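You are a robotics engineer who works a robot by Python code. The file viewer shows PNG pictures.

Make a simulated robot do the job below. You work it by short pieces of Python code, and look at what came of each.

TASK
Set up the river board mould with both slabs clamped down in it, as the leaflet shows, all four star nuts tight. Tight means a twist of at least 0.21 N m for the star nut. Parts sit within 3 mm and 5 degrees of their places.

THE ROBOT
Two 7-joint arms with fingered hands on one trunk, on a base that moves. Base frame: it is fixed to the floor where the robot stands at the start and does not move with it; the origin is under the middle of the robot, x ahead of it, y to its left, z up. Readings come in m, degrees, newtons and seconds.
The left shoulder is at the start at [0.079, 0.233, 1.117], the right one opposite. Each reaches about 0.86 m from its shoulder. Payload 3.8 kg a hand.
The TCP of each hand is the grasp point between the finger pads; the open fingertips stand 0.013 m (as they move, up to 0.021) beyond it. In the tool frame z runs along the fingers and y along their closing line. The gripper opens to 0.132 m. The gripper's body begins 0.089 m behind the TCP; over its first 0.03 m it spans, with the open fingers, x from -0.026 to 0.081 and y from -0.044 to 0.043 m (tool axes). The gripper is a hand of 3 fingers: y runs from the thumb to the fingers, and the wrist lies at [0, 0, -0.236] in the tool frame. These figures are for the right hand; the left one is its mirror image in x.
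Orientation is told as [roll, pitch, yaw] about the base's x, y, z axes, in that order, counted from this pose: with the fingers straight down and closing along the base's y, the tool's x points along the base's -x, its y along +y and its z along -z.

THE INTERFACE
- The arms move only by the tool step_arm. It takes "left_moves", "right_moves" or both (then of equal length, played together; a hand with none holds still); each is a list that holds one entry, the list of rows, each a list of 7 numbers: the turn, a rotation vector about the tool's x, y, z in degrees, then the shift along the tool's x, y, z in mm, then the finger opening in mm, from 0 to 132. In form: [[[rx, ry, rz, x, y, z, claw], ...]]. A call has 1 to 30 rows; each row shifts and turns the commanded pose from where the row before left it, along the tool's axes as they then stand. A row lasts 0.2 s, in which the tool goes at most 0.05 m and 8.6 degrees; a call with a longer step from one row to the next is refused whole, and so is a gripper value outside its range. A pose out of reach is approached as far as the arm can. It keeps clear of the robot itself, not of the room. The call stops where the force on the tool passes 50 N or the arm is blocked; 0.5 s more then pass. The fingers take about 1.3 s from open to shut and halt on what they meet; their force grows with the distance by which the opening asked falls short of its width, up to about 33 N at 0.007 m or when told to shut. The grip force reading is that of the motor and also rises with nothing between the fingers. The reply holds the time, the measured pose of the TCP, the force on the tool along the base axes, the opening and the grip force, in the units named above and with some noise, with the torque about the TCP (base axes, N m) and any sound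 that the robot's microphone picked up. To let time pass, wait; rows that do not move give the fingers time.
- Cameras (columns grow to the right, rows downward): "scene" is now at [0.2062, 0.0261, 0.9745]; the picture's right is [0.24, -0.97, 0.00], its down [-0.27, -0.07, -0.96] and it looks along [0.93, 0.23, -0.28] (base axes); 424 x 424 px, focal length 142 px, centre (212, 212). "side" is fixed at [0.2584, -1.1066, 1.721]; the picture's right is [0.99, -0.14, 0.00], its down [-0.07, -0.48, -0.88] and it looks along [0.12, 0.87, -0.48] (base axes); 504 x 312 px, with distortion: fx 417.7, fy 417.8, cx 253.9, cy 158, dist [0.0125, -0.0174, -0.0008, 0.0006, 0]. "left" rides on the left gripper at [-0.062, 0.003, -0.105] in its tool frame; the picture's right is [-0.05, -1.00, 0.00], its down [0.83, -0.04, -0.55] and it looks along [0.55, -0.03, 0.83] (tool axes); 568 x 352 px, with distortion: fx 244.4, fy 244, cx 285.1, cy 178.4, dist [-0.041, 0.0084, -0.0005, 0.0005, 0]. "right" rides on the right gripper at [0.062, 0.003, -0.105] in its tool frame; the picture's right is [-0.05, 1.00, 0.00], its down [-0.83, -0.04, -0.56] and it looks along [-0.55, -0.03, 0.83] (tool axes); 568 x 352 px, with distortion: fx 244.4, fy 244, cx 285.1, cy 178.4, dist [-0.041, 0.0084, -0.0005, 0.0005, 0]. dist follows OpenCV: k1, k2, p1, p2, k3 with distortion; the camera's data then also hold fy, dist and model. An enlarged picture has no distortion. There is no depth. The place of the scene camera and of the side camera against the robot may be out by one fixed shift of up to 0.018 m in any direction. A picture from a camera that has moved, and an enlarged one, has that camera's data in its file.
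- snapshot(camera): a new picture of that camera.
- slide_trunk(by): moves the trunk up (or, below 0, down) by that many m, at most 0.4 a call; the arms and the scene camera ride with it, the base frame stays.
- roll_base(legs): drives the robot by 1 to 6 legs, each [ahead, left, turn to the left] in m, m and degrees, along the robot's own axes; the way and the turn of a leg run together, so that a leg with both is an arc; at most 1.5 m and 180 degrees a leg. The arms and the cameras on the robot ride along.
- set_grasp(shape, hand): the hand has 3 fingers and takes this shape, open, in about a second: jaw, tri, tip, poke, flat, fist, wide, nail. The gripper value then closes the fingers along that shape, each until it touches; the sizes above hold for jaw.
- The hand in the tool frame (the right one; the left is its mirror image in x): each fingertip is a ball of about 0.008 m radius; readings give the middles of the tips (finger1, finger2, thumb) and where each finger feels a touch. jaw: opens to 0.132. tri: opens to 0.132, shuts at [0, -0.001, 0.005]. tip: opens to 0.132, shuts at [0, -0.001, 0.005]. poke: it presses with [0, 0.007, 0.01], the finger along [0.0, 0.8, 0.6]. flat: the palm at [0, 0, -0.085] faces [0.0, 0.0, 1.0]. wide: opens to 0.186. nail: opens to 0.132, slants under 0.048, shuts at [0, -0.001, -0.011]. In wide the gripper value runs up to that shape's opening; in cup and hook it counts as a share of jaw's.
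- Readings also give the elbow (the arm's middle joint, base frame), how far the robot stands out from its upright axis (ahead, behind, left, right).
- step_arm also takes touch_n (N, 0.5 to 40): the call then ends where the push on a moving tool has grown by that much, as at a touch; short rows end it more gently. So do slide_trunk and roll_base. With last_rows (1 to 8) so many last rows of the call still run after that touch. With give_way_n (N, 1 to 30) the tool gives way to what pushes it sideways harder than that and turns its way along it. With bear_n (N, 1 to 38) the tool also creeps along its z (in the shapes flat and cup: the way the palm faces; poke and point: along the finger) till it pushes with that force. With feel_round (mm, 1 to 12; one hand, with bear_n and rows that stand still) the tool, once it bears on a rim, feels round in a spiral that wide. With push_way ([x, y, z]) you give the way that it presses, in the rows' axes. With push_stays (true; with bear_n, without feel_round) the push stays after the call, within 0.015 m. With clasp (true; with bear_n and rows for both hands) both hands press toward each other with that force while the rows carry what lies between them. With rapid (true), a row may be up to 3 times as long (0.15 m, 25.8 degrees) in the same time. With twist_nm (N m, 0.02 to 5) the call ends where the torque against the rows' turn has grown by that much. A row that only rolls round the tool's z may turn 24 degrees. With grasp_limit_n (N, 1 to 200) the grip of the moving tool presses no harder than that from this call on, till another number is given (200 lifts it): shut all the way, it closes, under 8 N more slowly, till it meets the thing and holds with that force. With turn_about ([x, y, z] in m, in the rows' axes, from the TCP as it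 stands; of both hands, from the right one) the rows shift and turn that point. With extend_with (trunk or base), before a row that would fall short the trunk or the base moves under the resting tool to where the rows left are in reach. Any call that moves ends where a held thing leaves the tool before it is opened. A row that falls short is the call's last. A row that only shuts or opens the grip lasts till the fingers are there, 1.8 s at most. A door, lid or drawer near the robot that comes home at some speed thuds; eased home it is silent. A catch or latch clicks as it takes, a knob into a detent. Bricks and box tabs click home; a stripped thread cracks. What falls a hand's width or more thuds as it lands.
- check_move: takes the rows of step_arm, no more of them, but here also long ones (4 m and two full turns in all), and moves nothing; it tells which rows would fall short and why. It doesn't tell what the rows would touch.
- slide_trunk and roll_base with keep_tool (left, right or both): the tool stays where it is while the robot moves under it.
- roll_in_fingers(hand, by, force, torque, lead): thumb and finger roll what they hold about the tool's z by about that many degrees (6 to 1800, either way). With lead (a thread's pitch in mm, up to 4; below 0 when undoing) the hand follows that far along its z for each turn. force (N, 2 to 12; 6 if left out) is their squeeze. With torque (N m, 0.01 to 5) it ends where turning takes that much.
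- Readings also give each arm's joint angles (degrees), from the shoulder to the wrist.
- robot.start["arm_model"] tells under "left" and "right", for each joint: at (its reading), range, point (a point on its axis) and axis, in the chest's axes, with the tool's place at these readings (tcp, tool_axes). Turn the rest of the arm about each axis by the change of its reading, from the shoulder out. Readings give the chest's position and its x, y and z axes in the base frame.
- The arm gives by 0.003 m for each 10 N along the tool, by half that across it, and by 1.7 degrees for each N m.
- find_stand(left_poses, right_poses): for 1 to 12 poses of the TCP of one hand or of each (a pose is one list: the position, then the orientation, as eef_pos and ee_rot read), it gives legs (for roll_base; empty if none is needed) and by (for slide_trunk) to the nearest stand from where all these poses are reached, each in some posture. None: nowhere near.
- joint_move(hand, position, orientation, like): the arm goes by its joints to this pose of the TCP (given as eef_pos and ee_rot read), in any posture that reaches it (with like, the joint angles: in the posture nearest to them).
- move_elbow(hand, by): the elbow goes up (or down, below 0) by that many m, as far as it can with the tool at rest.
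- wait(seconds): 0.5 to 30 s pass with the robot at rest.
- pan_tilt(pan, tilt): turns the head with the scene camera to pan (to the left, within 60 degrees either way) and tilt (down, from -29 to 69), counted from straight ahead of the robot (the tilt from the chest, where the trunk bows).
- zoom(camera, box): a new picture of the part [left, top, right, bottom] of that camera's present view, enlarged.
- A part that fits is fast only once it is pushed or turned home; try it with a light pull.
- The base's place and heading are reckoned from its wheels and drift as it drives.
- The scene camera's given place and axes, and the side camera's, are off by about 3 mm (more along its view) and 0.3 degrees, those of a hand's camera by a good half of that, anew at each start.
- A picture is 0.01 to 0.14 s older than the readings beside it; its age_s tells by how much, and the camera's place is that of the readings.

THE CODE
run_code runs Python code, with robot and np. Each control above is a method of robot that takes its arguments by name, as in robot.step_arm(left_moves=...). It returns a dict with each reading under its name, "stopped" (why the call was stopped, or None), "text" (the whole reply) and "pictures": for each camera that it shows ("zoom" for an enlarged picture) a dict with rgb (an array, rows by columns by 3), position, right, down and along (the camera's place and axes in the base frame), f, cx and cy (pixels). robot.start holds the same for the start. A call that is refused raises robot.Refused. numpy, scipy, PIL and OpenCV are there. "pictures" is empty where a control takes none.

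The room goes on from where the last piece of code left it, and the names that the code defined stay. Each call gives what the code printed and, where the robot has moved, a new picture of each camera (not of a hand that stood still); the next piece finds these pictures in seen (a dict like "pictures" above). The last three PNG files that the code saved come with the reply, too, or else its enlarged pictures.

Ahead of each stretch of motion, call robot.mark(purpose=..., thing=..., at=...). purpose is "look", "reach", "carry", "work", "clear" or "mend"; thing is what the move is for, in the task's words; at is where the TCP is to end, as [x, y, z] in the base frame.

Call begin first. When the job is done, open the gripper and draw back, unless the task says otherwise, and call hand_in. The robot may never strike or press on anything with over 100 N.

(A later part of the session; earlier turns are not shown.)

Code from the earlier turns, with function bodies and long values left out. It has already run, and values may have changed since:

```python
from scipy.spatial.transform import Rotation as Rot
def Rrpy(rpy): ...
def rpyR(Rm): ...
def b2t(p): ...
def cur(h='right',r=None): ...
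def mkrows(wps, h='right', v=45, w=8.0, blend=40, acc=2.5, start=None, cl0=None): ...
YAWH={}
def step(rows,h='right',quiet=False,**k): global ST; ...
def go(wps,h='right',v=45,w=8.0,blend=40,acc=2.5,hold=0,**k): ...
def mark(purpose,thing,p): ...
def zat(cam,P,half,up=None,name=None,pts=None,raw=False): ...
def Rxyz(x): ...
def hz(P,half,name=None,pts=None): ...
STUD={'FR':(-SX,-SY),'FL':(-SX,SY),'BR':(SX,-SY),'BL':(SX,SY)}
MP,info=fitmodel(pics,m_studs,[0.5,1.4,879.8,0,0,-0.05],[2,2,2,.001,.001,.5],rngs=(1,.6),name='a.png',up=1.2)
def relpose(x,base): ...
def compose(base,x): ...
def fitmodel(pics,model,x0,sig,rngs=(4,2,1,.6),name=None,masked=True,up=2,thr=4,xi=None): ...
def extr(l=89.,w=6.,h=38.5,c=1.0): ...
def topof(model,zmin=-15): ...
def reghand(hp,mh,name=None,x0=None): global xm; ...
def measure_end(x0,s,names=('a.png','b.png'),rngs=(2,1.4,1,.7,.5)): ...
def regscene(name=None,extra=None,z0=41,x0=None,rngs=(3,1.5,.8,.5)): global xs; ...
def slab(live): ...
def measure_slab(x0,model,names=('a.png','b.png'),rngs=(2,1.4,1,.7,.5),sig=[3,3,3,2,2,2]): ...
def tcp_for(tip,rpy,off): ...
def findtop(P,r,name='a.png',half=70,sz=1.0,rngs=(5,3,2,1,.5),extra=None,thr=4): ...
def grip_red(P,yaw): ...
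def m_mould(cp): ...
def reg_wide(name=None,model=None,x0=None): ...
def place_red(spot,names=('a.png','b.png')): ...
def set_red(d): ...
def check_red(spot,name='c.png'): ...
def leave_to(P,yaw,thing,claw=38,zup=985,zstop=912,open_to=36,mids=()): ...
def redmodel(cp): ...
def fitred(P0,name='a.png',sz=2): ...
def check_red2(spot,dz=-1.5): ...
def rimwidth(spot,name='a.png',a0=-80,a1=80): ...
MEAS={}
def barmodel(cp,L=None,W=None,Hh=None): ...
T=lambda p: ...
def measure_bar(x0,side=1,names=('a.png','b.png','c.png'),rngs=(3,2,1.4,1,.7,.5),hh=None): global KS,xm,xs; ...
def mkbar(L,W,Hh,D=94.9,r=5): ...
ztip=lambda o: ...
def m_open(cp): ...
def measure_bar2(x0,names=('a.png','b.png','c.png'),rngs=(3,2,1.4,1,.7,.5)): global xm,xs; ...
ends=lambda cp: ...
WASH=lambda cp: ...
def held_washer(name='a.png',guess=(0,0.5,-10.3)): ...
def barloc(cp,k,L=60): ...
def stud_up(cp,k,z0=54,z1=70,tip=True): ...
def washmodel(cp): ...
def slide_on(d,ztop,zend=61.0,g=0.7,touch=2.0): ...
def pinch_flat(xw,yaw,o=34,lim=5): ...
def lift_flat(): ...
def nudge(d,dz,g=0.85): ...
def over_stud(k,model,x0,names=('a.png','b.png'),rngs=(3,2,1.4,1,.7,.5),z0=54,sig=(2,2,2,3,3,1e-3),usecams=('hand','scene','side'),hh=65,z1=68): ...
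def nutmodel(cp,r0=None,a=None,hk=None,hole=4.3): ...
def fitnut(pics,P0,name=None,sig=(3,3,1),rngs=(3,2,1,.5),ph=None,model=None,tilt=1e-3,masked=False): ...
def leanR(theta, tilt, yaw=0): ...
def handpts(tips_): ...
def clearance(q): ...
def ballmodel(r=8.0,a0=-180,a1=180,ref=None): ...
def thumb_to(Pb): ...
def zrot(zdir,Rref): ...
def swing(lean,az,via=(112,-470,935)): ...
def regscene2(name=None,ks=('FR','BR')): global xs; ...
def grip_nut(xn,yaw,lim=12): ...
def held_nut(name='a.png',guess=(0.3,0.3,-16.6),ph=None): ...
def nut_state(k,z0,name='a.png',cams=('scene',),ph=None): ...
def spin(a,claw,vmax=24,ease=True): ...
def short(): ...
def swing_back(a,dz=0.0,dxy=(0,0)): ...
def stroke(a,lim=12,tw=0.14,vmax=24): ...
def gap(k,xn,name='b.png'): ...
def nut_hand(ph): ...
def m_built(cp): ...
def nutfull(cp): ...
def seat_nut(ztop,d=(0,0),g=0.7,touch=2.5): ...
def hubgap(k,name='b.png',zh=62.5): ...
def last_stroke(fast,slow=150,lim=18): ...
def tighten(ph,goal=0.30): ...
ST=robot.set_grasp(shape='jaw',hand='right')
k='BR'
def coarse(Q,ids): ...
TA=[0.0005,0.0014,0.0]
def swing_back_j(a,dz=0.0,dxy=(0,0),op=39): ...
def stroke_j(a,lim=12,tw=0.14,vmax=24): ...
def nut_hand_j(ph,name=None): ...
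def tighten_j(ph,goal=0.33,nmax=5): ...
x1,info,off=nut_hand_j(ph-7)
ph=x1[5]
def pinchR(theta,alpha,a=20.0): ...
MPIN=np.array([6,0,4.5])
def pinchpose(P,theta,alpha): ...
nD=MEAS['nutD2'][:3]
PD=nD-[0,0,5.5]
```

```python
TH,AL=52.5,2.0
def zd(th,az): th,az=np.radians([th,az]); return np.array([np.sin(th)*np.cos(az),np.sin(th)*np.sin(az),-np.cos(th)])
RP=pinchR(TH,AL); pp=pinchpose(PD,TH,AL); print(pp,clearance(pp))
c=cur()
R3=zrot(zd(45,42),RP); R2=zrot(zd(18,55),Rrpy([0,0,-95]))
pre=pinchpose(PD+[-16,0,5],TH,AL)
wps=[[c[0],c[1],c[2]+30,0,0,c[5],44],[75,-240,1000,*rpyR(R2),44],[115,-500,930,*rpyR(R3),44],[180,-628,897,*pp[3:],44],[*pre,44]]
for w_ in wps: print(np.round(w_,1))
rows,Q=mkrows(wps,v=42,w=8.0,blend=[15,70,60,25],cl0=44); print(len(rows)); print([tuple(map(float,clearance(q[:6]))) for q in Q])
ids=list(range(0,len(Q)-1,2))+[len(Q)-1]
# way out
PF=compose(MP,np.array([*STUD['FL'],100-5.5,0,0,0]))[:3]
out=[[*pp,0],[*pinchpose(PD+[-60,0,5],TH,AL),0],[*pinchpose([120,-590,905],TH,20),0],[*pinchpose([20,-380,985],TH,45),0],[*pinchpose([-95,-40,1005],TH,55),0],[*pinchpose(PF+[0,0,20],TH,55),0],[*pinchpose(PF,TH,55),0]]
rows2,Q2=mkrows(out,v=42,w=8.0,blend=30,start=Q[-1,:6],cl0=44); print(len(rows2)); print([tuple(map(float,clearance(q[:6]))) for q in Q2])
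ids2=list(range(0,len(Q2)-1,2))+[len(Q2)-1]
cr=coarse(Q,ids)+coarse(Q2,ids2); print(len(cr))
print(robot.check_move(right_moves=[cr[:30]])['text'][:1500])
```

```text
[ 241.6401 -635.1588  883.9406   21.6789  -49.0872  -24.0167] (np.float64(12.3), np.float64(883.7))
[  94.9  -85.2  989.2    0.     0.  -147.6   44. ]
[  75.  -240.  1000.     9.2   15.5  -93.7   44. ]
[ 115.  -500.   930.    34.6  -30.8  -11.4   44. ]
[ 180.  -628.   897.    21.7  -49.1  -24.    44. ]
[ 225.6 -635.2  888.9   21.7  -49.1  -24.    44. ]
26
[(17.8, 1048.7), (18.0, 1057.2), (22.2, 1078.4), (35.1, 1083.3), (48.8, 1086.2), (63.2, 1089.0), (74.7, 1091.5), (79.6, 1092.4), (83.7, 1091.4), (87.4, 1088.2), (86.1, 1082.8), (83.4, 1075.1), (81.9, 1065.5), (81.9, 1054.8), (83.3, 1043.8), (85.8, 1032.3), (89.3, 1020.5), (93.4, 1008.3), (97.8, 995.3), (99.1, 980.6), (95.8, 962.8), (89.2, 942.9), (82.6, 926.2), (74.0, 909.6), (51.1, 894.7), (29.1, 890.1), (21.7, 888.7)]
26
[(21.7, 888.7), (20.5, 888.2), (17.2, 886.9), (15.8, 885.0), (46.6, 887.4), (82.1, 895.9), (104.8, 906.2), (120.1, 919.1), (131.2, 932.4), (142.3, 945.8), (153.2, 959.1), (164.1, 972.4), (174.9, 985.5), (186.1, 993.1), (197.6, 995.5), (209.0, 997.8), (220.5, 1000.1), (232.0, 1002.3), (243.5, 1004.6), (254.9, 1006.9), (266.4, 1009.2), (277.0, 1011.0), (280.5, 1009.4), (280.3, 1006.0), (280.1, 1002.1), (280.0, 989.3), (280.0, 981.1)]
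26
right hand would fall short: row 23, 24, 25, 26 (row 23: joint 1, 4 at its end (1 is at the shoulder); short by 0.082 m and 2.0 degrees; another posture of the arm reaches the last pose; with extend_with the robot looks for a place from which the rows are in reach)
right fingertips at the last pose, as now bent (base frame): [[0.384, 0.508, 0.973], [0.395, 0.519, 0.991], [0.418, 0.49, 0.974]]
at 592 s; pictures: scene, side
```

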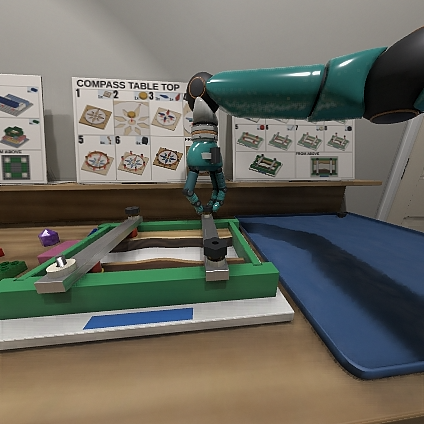

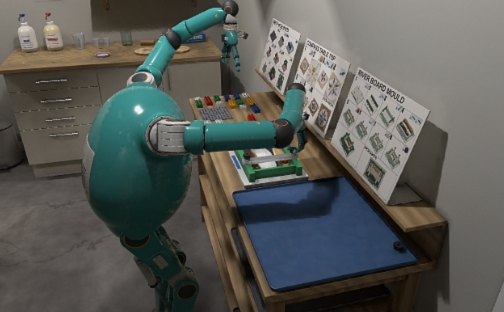

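```python
for aF in (70,85,100,115):
    out=[[*pp,0],[*pinchpose(PD+[-60,0,5],TH,AL),0],[*pinchpose([120,-590,905],TH,20),0],[*pinchpose([40,-380,990],TH,50),0],[*pinchpose([-70,-40,1010],TH,aF),0],[*pinchpose(PF+[0,0,20],TH,aF),0],[*pinchpose(PF,TH,aF),0]]
    rows2,Q2=mkrows(out,v=42,w=8.0,blend=30,start=Q[-1,:6],cl0=44)
    ids1=list(range(0,len(Q)-1,3))+[len(Q)-1]; ids2=list(range(0,len(Q2)-1,2))+[len(Q2)-1]
    Q3=np.array([[*pinchpose(PF-[0,0,14],TH,aF),0],[*pinchpose(PF-[0,0,14],TH/2,aF),44],[*PF[:2],963,0,0,aF,44],[*PF[:2],963,0,0,150,44],[*PF[:2],963,0,0,0,44],[*PF[:2],963,0,0,-156,44]])
    cr=coarse(Q,ids1)+coarse(Q2,ids2)+coarse(np.r_[Q2[-1:],Q3],list(range(len(Q3)+1)))
    try: print(aF,len(cr),robot.check_move(right_moves=[cr[:30]])['text'][:420])
    except robot.Refused as e:
        print(aF,'refused',e); print(robot.check_move(right_moves=[cr[:-2]])['text'][:420])
```

```text
70 28 every row is in reach
right fingertips at the last pose, as now bent (base frame): [[0.418, 0.493, 0.958], [0.399, 0.479, 0.957], [0.389, 0.518, 0.959]]
85 28 every row is in reach
right fingertips at the last pose, as now bent (base frame): [[0.418, 0.493, 0.958], [0.399, 0.479, 0.957], [0.389, 0.518, 0.959]]
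100 28 every row is in reach
right fingertips at the last pose, as now bent (base frame): [[0.418, 0.493, 0.958], [0.399, 0.479, 0.957], [0.389, 0.518, 0.959]]
115 28 every row is in reach
right fingertips at the last pose, as now bent (base frame): [[0.418, 0.494, 0.958], [0.399, 0.479, 0.957], [0.389, 0.518, 0.959]]
at 592 s; pictures: scene, side
```

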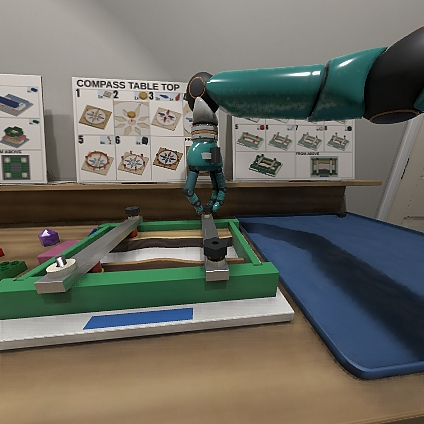

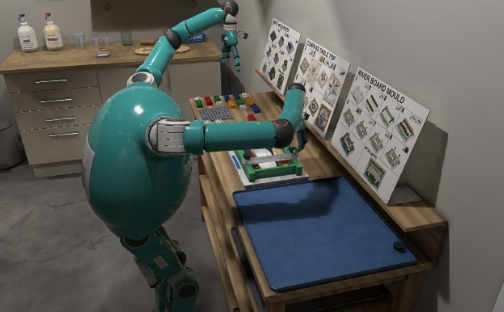

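```python
mark("clear","star nut",cur()[:3]+[0,0,30])
step([[0,0,0,0,0,0,44]],quiet=True); short()
YAWH['right']=cur()[5]
mark("reach","star nut",pp[:3])
c=cur(); wps[0]=[c[0],c[1],c[2]+30,0,0,c[5],44]
go(wps,v=42,w=8.0,blend=[15,70,60,25])
print(clearance(cur()))
q=hz(nD,110,name='a.png'); q=zat('side',nD+[-20,0,30],45,name='b.png')
```

```text
t 593.8 pose [  95.9  -86.6  959.6    0.1   -0.5 -148.2] F [ 0.2 -0.1  1. ] M [0.01, 0.0, -0.01] w 0.0443 gf 0.1 q [95, 42, -62, 78, 86, -98, 124] stop None []
t 599.4 pose [ 226.8 -633.6  887.1   21.9  -49.2  -24. ] F [ 0.3 -0.1  0.2] M [-0.02, -0.04, 0.0] w 0.0443 gf 0.1 q [  48.   90.  -59.   65.  134.  -15. -106.] elb [-230. -593. 1148.] stop None ["right joints allow a turn about the tool's z of: [300.0, -80.0]"] []
(np.float64(21.6), np.float64(886.5))
at 599 s; pictures: scene, right, side, a.png, b.png
```

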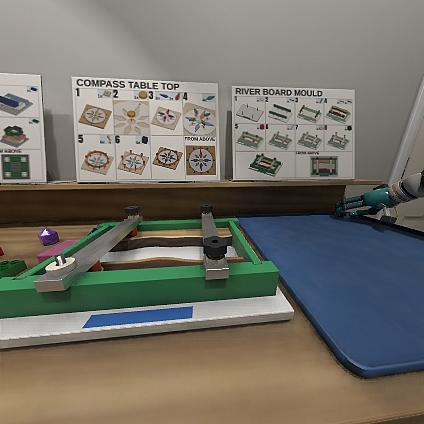

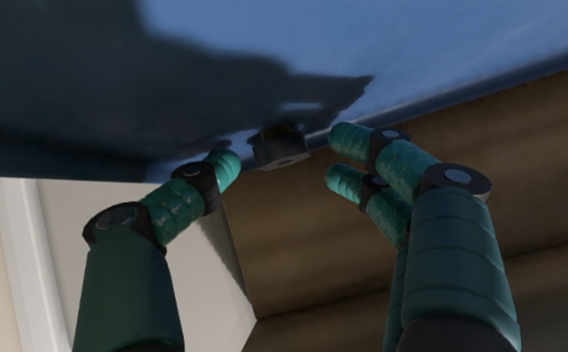

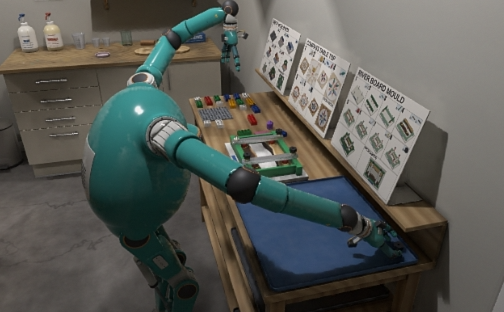

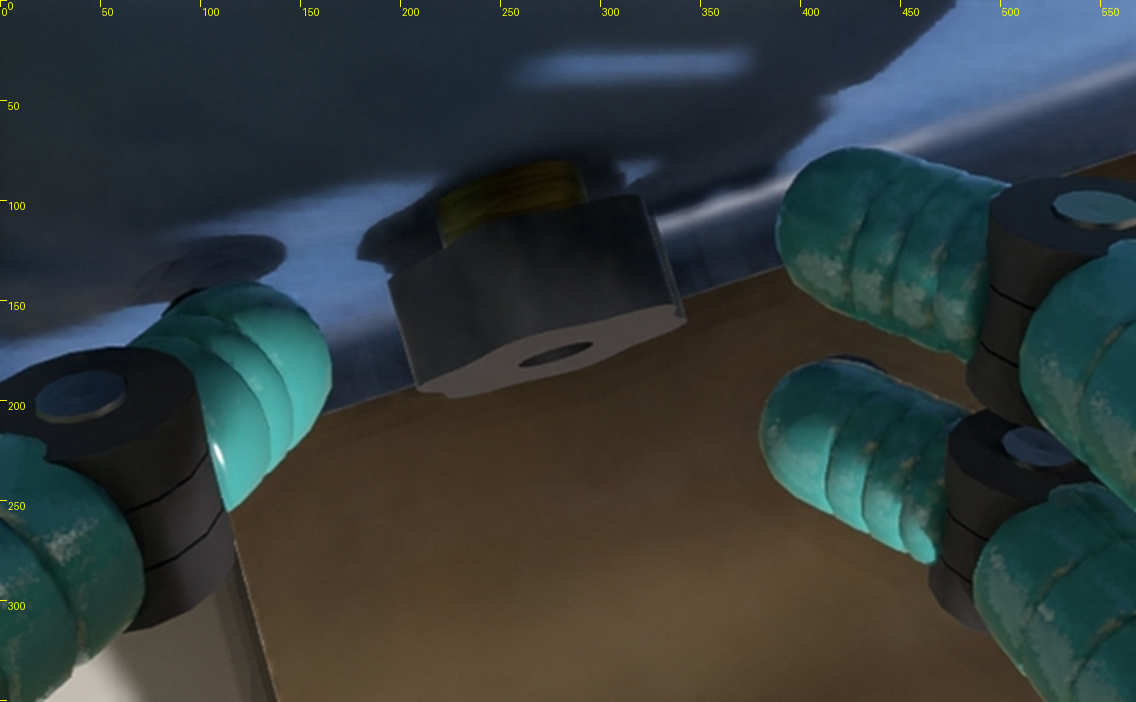

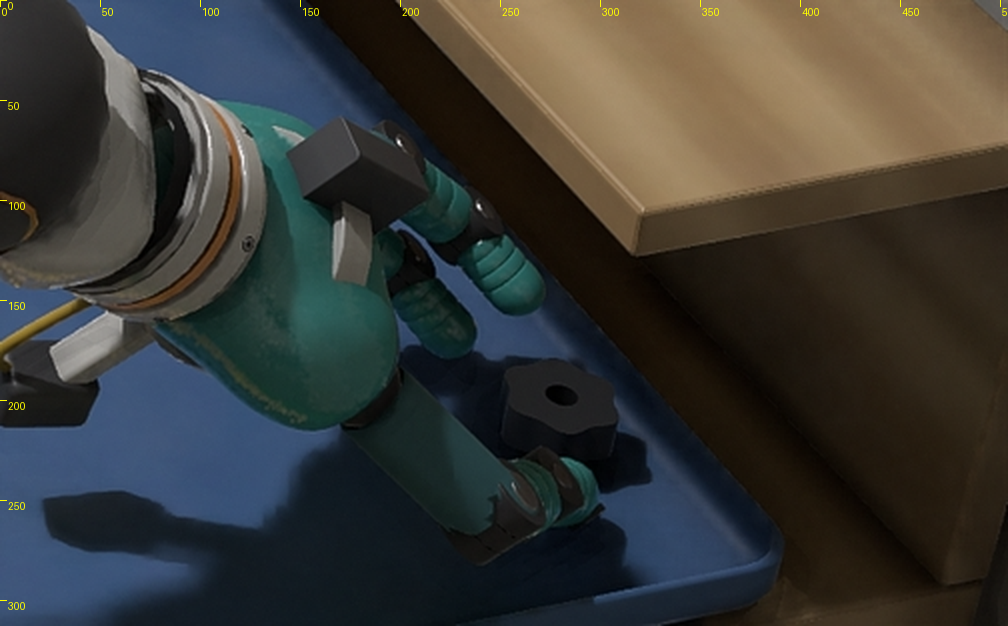

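```python
qh=hz(nD-[0,0,8],60)
xn,info=fitmodel([qh],nutfull,[*nD,0,0,3.5],[4,4,3,.5,.5,2],rngs=(4,3,2,1,.5,.3),name='a.png',up=2,thr=1.5)
print(xn.round(2),info)
qs=zat('side',nD,14); xn2,info2=fitnut([qs],nD,ph=3.5,sig=(4,4,.3),rngs=(4,3,2,1,.5),name='b.png',masked=True); print(xn2.round(2),info2)
c=cur(); Rm=Rrpy(c[3:]); T_=np.array([c[:3]+Rm@(np.array(t)*1000) for t in ST['right_fingertips']]); print(T_.round(1), (c[:3]+Rm@MPIN).round(1))
q=zat('side',nD+[-10,0,0],26,name='c.png',pts=T_)
```

```text
[ 242.82 -634.84  881.85   -0.13   -0.04    3.41] (173, 0.97, 0.12)
[ 242.29 -637.33  882.16    0.      0.      3.49] (137, 0.96, 0.17)
[[ 227.6 -600.8  881.9]
 [ 241.5 -608.3  900.7]
 [ 225.7 -662.6  877.2]] [ 226.8 -631.8  879.8]
at 599 s; pictures: a.png, b.png, c.png
```

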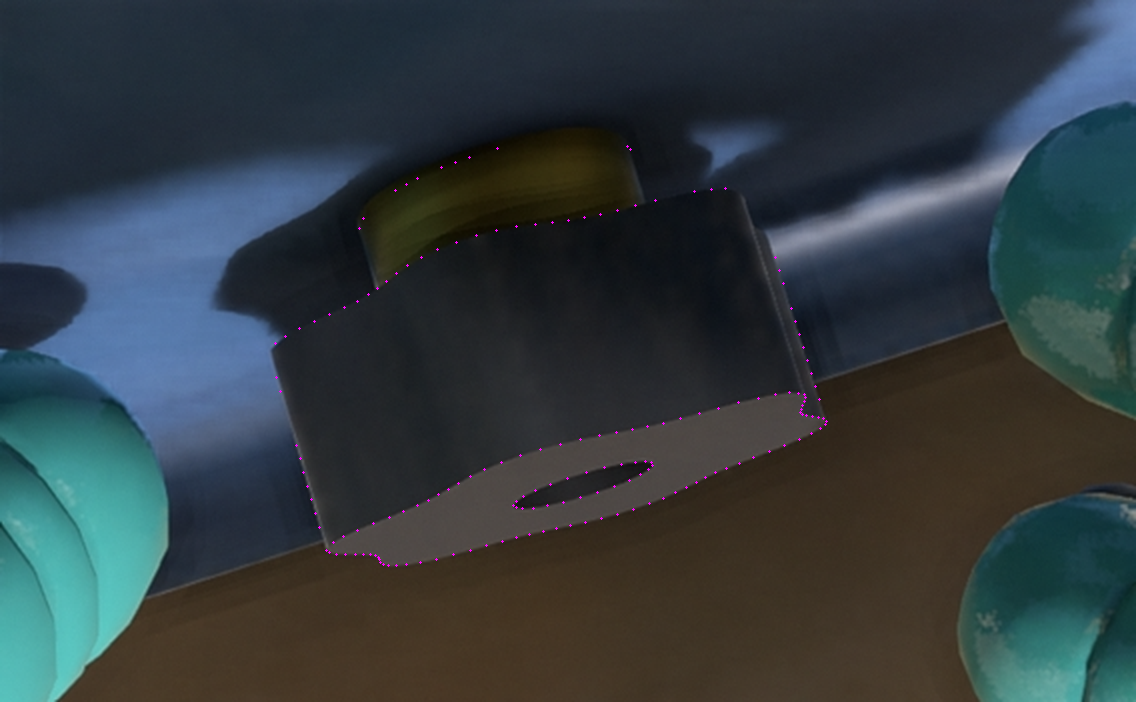

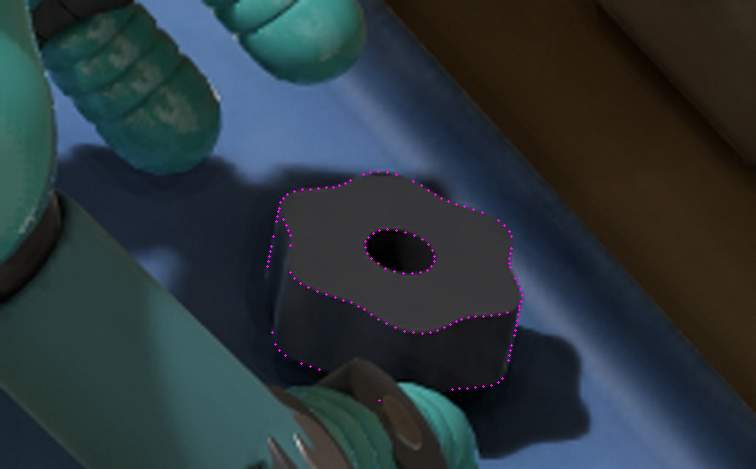

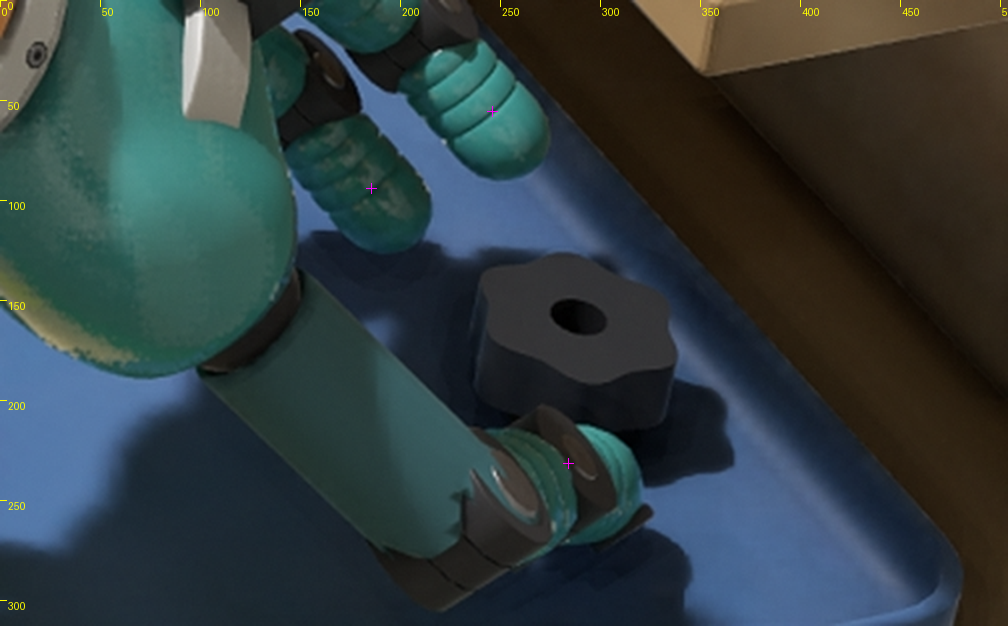

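```python
nD=xn[:3].copy(); AL=3.4; pp=pinchpose(nD-[0,0,5.2],TH,AL); print(pp,clearance(pp))
rows,Q=mkrows([[*pp,39]],v=5,acc=1.3); step(rows,touch_n=4)
def pin_state(guess,ph,name='a.png',sig=(3,3,2,.5,.5,2),half=65):
    qh=hz(np.array(guess)-[0,0,8],half)
    x,info=fitmodel([qh],nutfull,[*guess,0,0,ph],list(sig),rngs=(3,2,1,.5,.3),name=name,up=1.6,thr=1.5)
    c=cur(); Rm=Rrpy(c[3:]); T_=np.array([c[:3]+Rm@(np.array(t)*1000) for t in ST['right_fingertips']])
    print('nut',x.round(2),info,'mid-nut',(c[:3]+Rm@MPIN-x[:3]).round(2),'tips rel',(T_-x[:3]).round(1).tolist(),'clear',clearance(c)); return x
xn=pin_state(nD,3.4)
```

```text
[ 242.891  -636.667   883.925    21.6789  -49.0872  -22.6167] (np.float64(11.4), np.float64(883.6))
t 600.8 pose [ 241.4 -637.1  884.6   21.7  -49.1  -23.1] F [-0.  -0.1  2.4] M [-0.02, -0.01, 0.0] w 0.0401 gf 0.0 q [  48.   86.  -56.   58.  134.  -19. -111.] elb [-218. -583. 1132.] stop None ["right joints allow a turn about the tool's z of: [300.0, -70.0]"] [('right_touch', [None, None, [0.0056, -0.0303, 0.0142]])]
nut [ 243.38 -635.33  882.43   -0.09   -0.12    3.32] (167, 0.98, 0.1) mid-nut [-2.06  0.02 -5.1 ] tips rel [[-2.6, 28.8, -3.1], [12.0, 21.5, 15.0], [-2.3, -28.2, -7.6]] clear (np.float64(12.0), np.float64(884.3))
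at 601 s; pictures: scene, right, side, a.png
```

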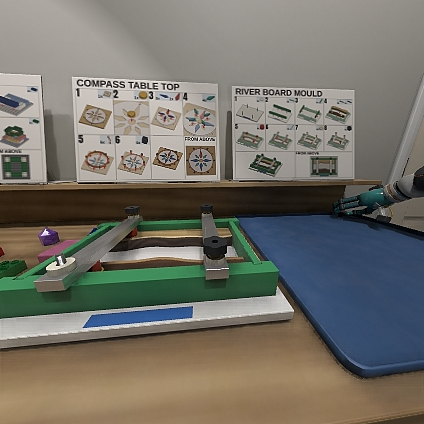

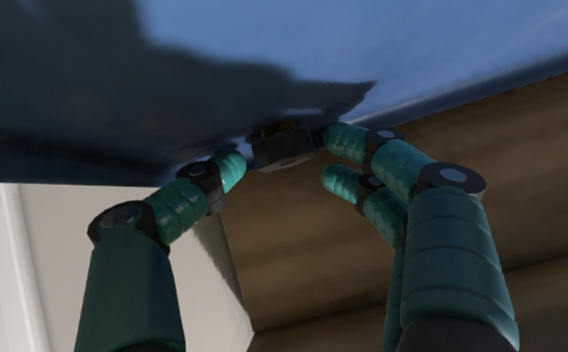

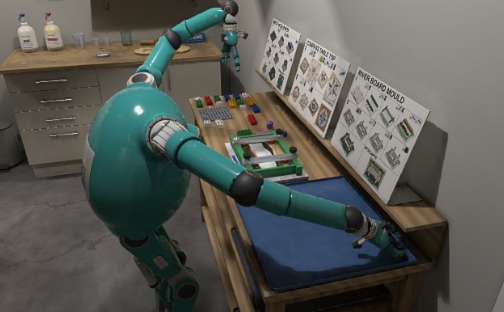

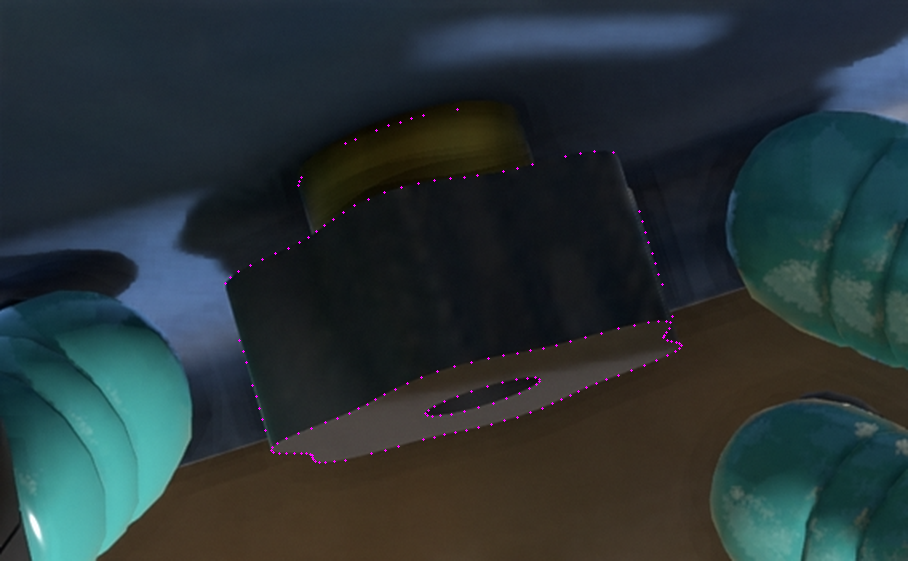

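```python
c=cur(); Rm=Rrpy(c[3:]); sh=Rm.T@np.array([1.6,0,0.3])
step([[0,0,0,*[float(v) for v in sh],34]],quiet=True)
xn=pin_state(xn[:3],3.4,name=None)
step([[0,0,0,0,0,0,0]]*2,grasp_limit_n=10); print(ST['right_fingertips'])
xn=pin_state(xn[:3],3.4,sig=(3,3,2,4,4,3))
q=zat('side',nD+[-5,0,0],20,name='b.png')
```

```text
nut [ 245.03 -633.08  880.77   -0.26   -0.67    2.61] (151, 0.93, 0.17) mid-nut [-1.75 -1.2  -5.74] tips rel [[-3.2, 23.3, -3.8], [7.4, 5.4, 12.6], [-2.0, -19.5, -3.8]] clear (np.float64(12.5), np.float64(882.0))
t 603.0 pose [ 243.2 -636.2  882.8   21.8  -49.2  -23. ] F [ 0.7 -0.7  1.1] M [-0.01, 0.0, 0.01] w 0.0202 gf 0.1 q [  48.   86.  -56.   58.  134.  -19. -111.] elb [-215. -584. 1130.] stop None ["right joints allow a turn about the tool's z of: [300.0, -70.0]"] [('right_touch', [[0.0101, 0.0151, 0.006], None, [0.0006, -0.0155, 0.0061]])]
[[0.0118, 0.0218, 0.0066], [-0.012, 0.0093, 0.0052], [0.0001, -0.023, 0.0046]]
nut [ 245.63 -635.06  880.71   -0.16   -0.05    4.  ] (154, 0.95, 0.12) mid-nut [-2.44  0.71 -5.18] tips rel [[-2.0, 23.4, -5.6], [9.9, 5.1, 10.3], [-1.2, -23.0, -6.4]] clear (np.float64(12.4), np.float64(882.2))
at 603 s; pictures: scene, right, side, a.png, b.png
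```

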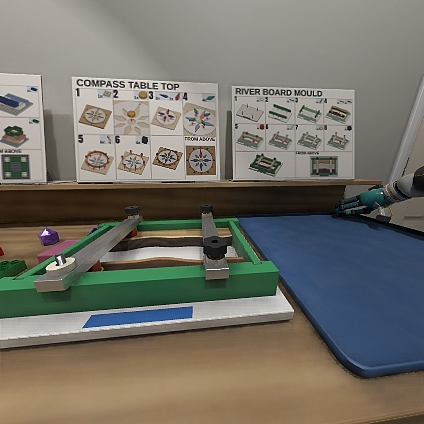

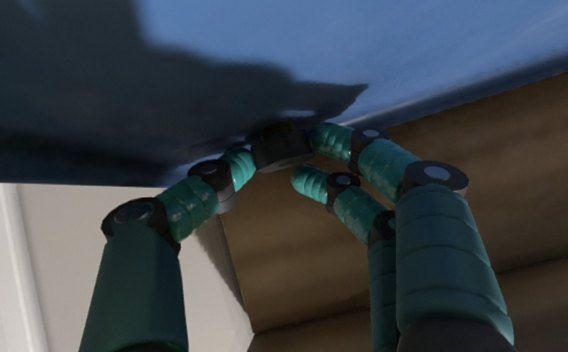

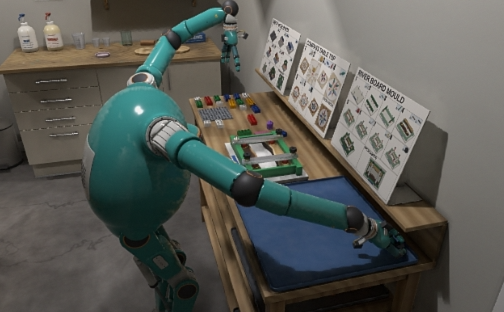

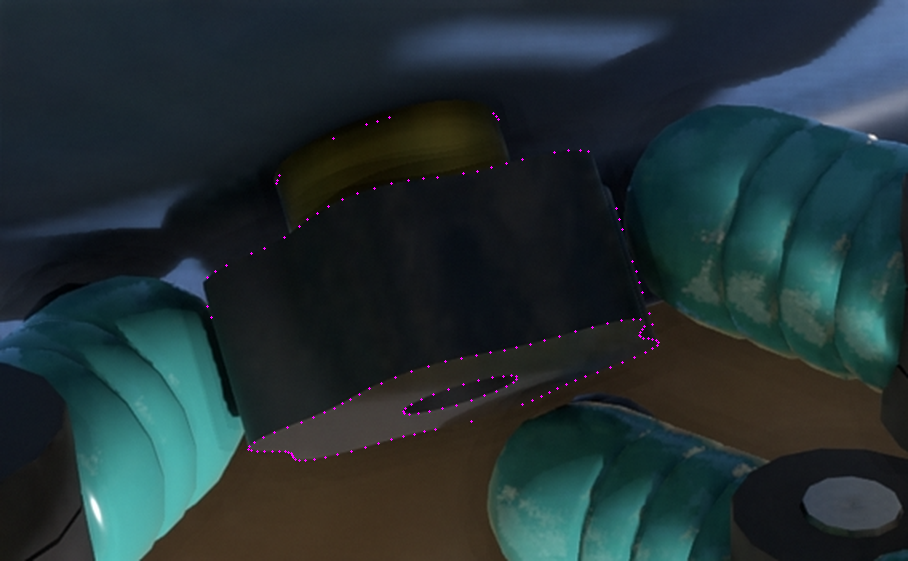

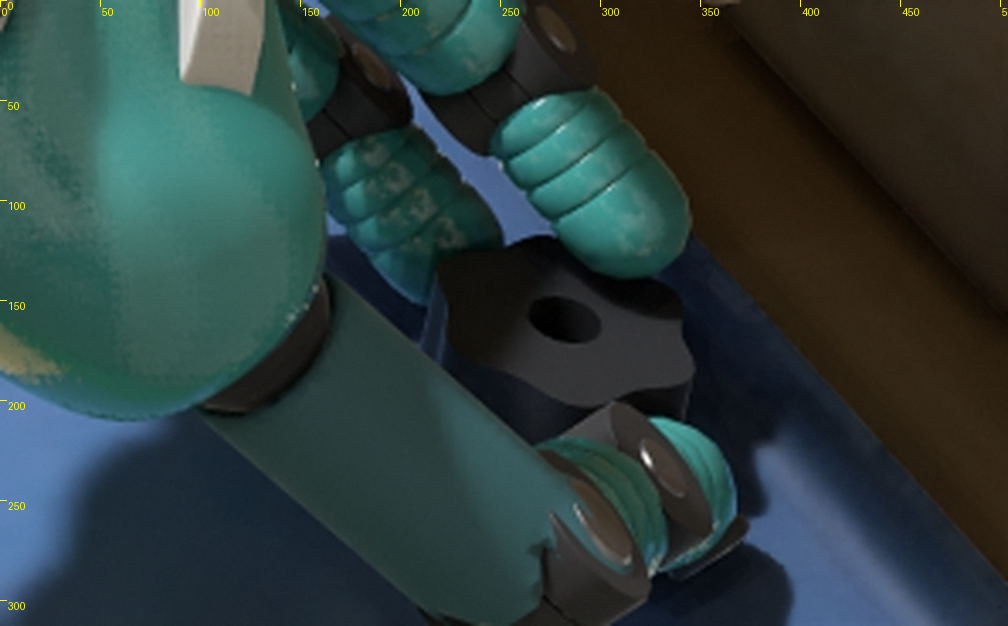

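```python
print(ST['text'].split('right_eef_pos')[1][:700])
ST=robot.wait(seconds=0.5); short(); print(ST['right_fingertips'],ST.get('right_touch'))
```

```text
: [0.8304, -0.1756, 0.8828]
right_ee_rot: [21.8, -49.2, -15.2]
right_force: [0.8, -0.6, 1.1]
right_mean force: [0.07, 0.14, 0.39]
right_moment: [-0.01, 0.0, 0.01]
right_grip_width: 0.0202
right_finger_force: 0.1
right_shape: jaw
right_fingertips: [[0.0118, 0.0218, 0.0066], [-0.012, 0.0093, 0.0052], [0.0001, -0.023, 0.0046]]
right_touch: [[0.0101, 0.0151, 0.006], -, [0.0006, -0.0155, 0.0061]]
right_joint angles: [48.3, 85.6, -55.7, 58.2, 134.3, -19.3, -110.9]
right_elbow: [0.3697, -0.186, 1.1302]
right joints allow a turn about the tool's z of: [300.0, -70.0]
trunk travel left (down, up): [-0.452, 0.029]
robot x, y, heading: [0.053, 0.2856, 17.6]
stands out: [0.629, 0.28, 0.535, 0.733]
chest 
t 603.5 pose [ 243.2 -636.2  882.8   21.8  -49.2  -23. ] F [ 0.5 -0.4  0.7] M [-0.01, 0.02, 0.04] w 0.0179 gf 10.1 q [48, 86, -56, 58, 134, -19, -111] stop None []
[[0.0123, 0.0214, 0.0057], [-0.0118, 0.0067, 0.0055], [-0.0001, -0.0222, 0.0038]] [[0.0105, 0.0148, 0.0049], [-0.0071, 0.0076, 0.0128], [0.0007, -0.0154, 0.0062]]
at 603 s; pictures: scene, side
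```

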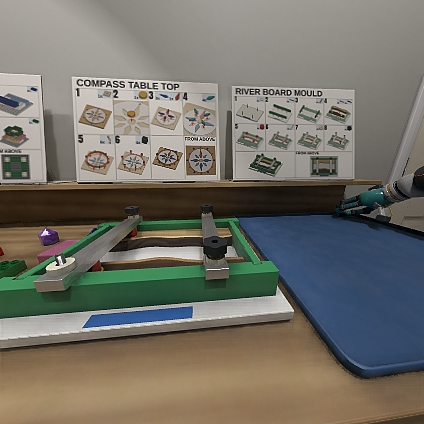

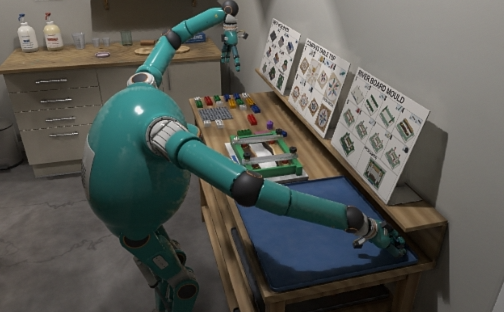

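```python
xn=pin_state(xn[:3],3.4,sig=(3,3,2,4,4,3),name=None)
c=cur(); NIN=relpose(xn,np.r_[c[:3],Rot.from_matrix(Rrpy(c[3:])).as_euler('xyz',degrees=True)]); print('in tool',NIN.round(2))
def nut_pred():
    c=cur(); return compose(np.r_[c[:3],Rot.from_matrix(Rrpy(c[3:])).as_euler('xyz',degrees=True)],NIN)
YAWH['right']=c[5]
mark("carry","star nut",pinchpose(PF-[0,0,14],TH,100)[:3])
out=[[*(c[:3]+[-5,0,4]),*c[3:],0],[*(c[:3]+[-60,4,10]),*c[3:],0],[*pinchpose([150,-610,893],TH,12),0]]
rows,Q=mkrows(out,v=20,w=4,blend=[4,20],acc=2.5); print(len(rows),[float(clearance(q[:6])[0]) for q in Q]); t_=robot.check_move(right_moves=[rows])['text']; print(t_[:200])
if t_.startswith('every'):
    step(rows)
    xp=nut_pred(); print('pred',xp.round(2))
    qh=hz(xp[:3]-[0,0,8],70)
    xn,info=fitmodel([qh],nutfull,xp,[2,2,2,8,8,4],rngs=(3,2,1,.5,.3),name='a.png',up=1.6,thr=1.5); print(xn.round(2),info)
    q=zat('side',xp[:3],22,name='b.png')
```

```text
nut [ 245.17 -635.48  880.66   -0.11   -0.11    3.95] (149, 0.94, 0.14) mid-nut [-1.99  1.12 -5.14] tips rel [[-2.6, 23.5, -5.4], [10.2, 3.1, 9.4], [-1.2, -21.9, -5.5]] clear (np.float64(12.4), np.float64(882.2))
in tool [  0.63   0.37   2.88 178.75 -52.53 163.66]
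8 [12.4, 12.5, 18.5, 35.4, 53.2, 69.9, 83.7, 90.5, 92.7]
every row is in reach
right fingertips at the last pose, as now bent (base frame): [[0.727, -0.143, 0.895], [0.746, -0.158, 0.909], [0.742, -0.185, 0.894]]
t 605.6 pose [ 148.5 -613.7  901.4   21.9  -49.2  -14. ] F [0.4 0.7 0.2] M [0.0, -0.01, -0.01] w 0.0179 gf 9.7 q [   7.   96.  -21.   79.  148.  -18. -127.] elb [-299. -621. 1172.] stop None ["right joints allow a turn about the tool's z of: [310.0, -70.0]"] [('right_touch', [[0.01, 0.0149, 0.0057], [-0.0074, 0.0059, 0.0134], [0.0011, -0.0137, 0.005]])]
pred [ 150.32 -612.66  899.27   -0.05   -0.14   13.02]
[ 149.14 -611.74  899.56   -1.17   -2.62   12.5 ] (146, 0.92, 0.14)
at 606 s; pictures: scene, right, side, a.png, b.png
```

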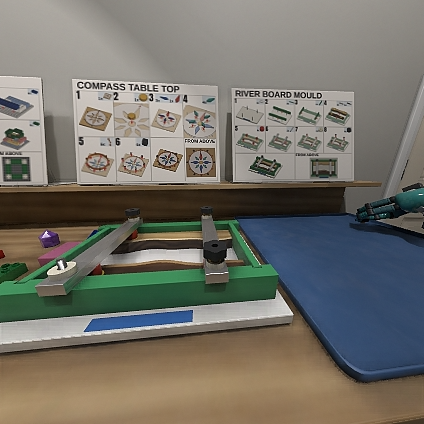

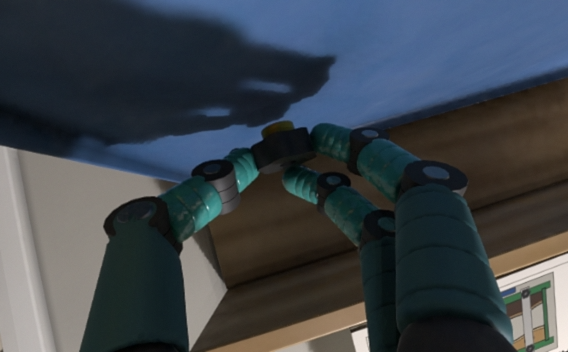

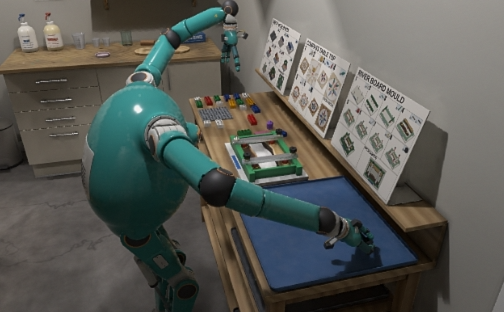

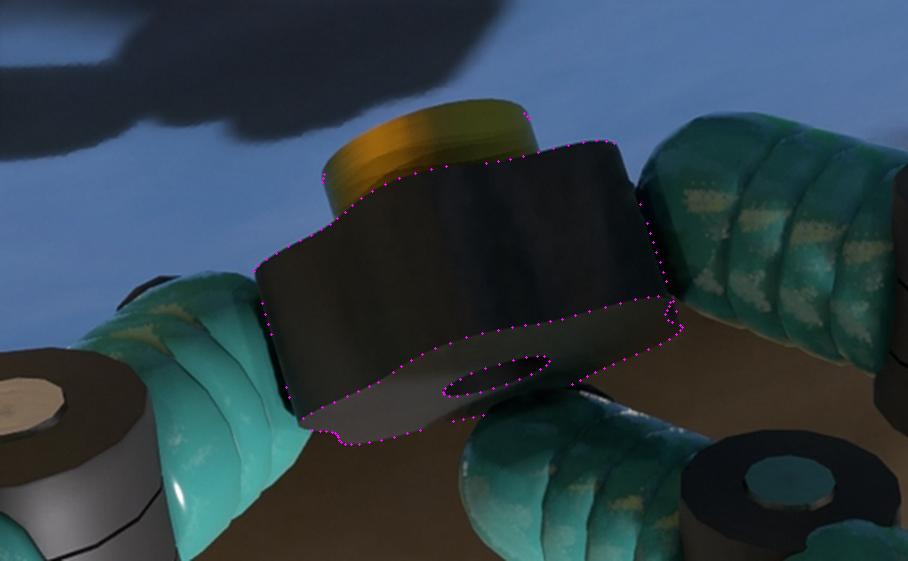

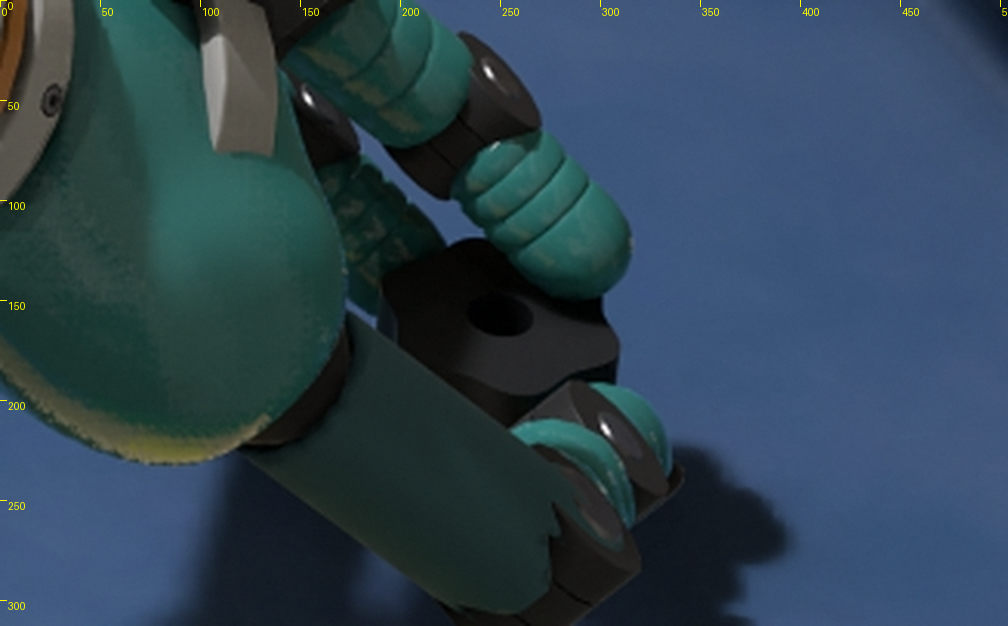

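```python
def toolx(c=None):
    c=cur() if c is None else c
    return np.r_[c[:3],Rot.from_matrix(Rrpy(c[3:])).as_euler('xyz',degrees=True)]
NIN=relpose(xn,toolx()); print(NIN.round(2))
def tool_for_nut(P,ph):
    Rn=Rot.from_euler('z',ph,degrees=True).as_matrix(); Rt=Rn@Rxyz(NIN).T
    return np.r_[np.array(P,float)-Rt@NIN[:3],rpyR(Rt)]
k='FL'; PF=compose(MP,np.array([*STUD[k],101,0,0,0]))[:3]; aF=100
best=None
for name,mid in (('a',[([110,-520,945],32),([30,-340,1000],58)]),('b',[([120,-500,945],40),([60,-320,1000],65)])):
    wps=[[*tool_for_nut(P,a),0] for P,a in mid]+[[*tool_for_nut([-75,-20,1012],aF-4),0],[*tool_for_nut(PF+[0,0,22],aF),0],[*tool_for_nut(PF,aF),0]]
    rows,Q=mkrows(wps,v=38,w=6,blend=[50,60,50,18]); t_=robot.check_move(right_moves=[rows[:30]])['text']; print(name,len(rows),t_[:330])
    if t_.startswith('every') and best is None: best=(wps,rows,Q)
wps,rows,Q=best
for q in Q:
    B,Cm=handpts(None); W=Cm@Rrpy(q[3:6]).T+q[:3]; print(q[:6].round(0),'cam',W[W[:,2].argmin()].round(0))
```

```text
[  1.3    1.39   1.97 177.05 -50.04 164.39]
a 24 every row is in reach
right fingertips at the last pose, as now bent (base frame): [[0.378, 0.492, 0.977], [0.394, 0.51, 0.991], [0.419, 0.505, 0.976]]
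b 25 every row is in reach
right fingertips at the last pose, as now bent (base frame): [[0.378, 0.493, 0.977], [0.394, 0.511, 0.991], [0.419, 0.505, 0.976]]
[ 149. -614.  901.   22.  -49.  -14.] cam [  27. -634.  901.]
[ 146. -608.  904.   22.  -49.  -13.] cam [  26. -631.  904.]
[ 140. -592.  912.   22.  -49.   -9.] cam [  20. -622.  913.]
[ 128. -566.  925.   22.  -48.   -4.] cam [  13. -607.  928.]
[ 116. -537.  938.   22.  -47.    2.] cam [   6. -590.  942.]
[ 103. -506.  951.   22.  -46.    8.] cam [  -2. -569.  956.]
[  89. -474.  962.   22.  -46.   13.] cam [ -10. -546.  967.]
[  75. -441.  972.   22.  -46.   17.] cam [ -18. -521.  977.]
[  60. -409.  981.   22.  -46.   22.] cam [ -26. -496.  986.]
[  46. -376.  991.   22.  -46.   27.] cam [ -32. -470.  996.]
[  33. -343.  998.   22.  -46.   31.] cam [ -38. -443. 1003.]
[  21. -309. 1002.   22.  -46.   35.] cam [ -43. -414. 1008.]
[   9. -274. 1004.   22.  -46.   40.] cam [ -46. -383. 1009.]
[  -2. -239. 1006.   22.  -46.   44.] cam [ -50. -352. 1011.]
[ -14. -204. 1007.   22.  -46.   48.] cam [ -53. -320. 1012.]
[ -25. -169. 1008.   22.  -46.   52.] cam [ -56. -288. 1013.]
[ -36. -134. 1010.   22.  -46.   56.] cam [ -58. -255. 1015.]
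[ -48.  -99. 1011.   22.  -46.   60.] cam [ -61. -221. 1016.]
[ -59.  -64. 1012.   22.  -46.   64.] cam [ -63. -187. 1017.]
[ -69.  -29. 1013.   22.  -46.   68.] cam [ -66. -152. 1018.]
[ -78.    7. 1011.   22.  -46.   70.] cam [ -69. -116. 1016.]
[ -84.   43. 1009.   22.  -46.   72.] cam [ -73.  -79. 1014.]
[ -90.   79. 1005.   22.  -46.   73.] cam [ -76.  -43. 1010.]
[-92.  91. 990.  22. -46.  74.] cam [-77. -31. 995.]
[-92.  91. 982.  22. -46.  74.] cam [-77. -31. 988.]
at 606 s; pictures: scene, side
```

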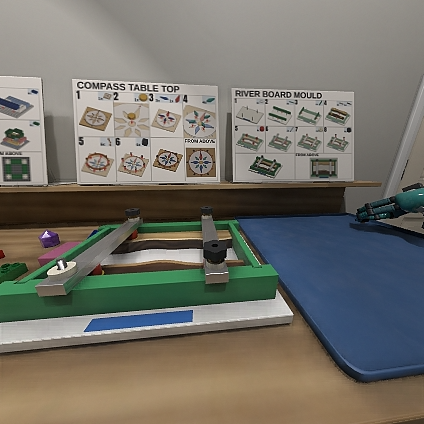

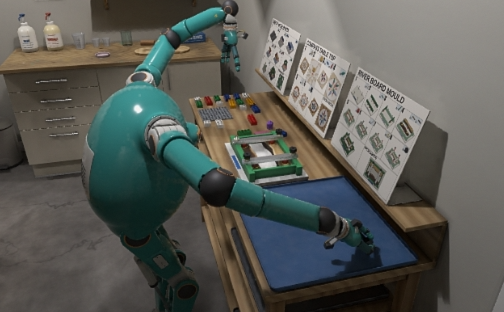

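```python
step(rows); YAWH['right']=Q[-1,5]
xp=nut_pred(); print('pred',xp.round(2))
qh=hz(xp[:3]-[0,0,16],95)
xn,info=fitmodel([qh],nutfull,xp,[2,2,2,8,8,4],rngs=(3,2,1,.5,.3),name='a.png',up=1.8,thr=1.5); print(xn.round(2),info); print(relpose(xn,toolx()).round(2))
q=zat('scene',xp[:3]-[0,0,18],32,name='b.png')
```

```text
t 612.0 pose [-90.1  88.9 983.2  22.3 -46.2  73.3] F [-0.4 -0.  -0.3] M [-0.02, 0.0, 0.01] w 0.0163 gf 9.8 q [ 69.  36. -43. 113.  83. -66. -85.] elb [ -87. -364. 1020.] stop None ["right joints allow a turn about the tool's z of: [280.0, -80.0]"] [('right_touch', [[0.0102, 0.0148, 0.0049], [-0.0072, 0.0039, 0.0138], [0.0012, -0.014, 0.0059]])]
pred [-92.02  89.51 981.36   0.42  -0.06 100.06]
[-91.23  89.41 980.88   1.62  -2.73 102.61] (140, 0.94, 0.19)
[   1.56    0.5     2.07 -178.68  -47.45  160.39]
at 612 s; pictures: scene, right, side, a.png, b.png
```

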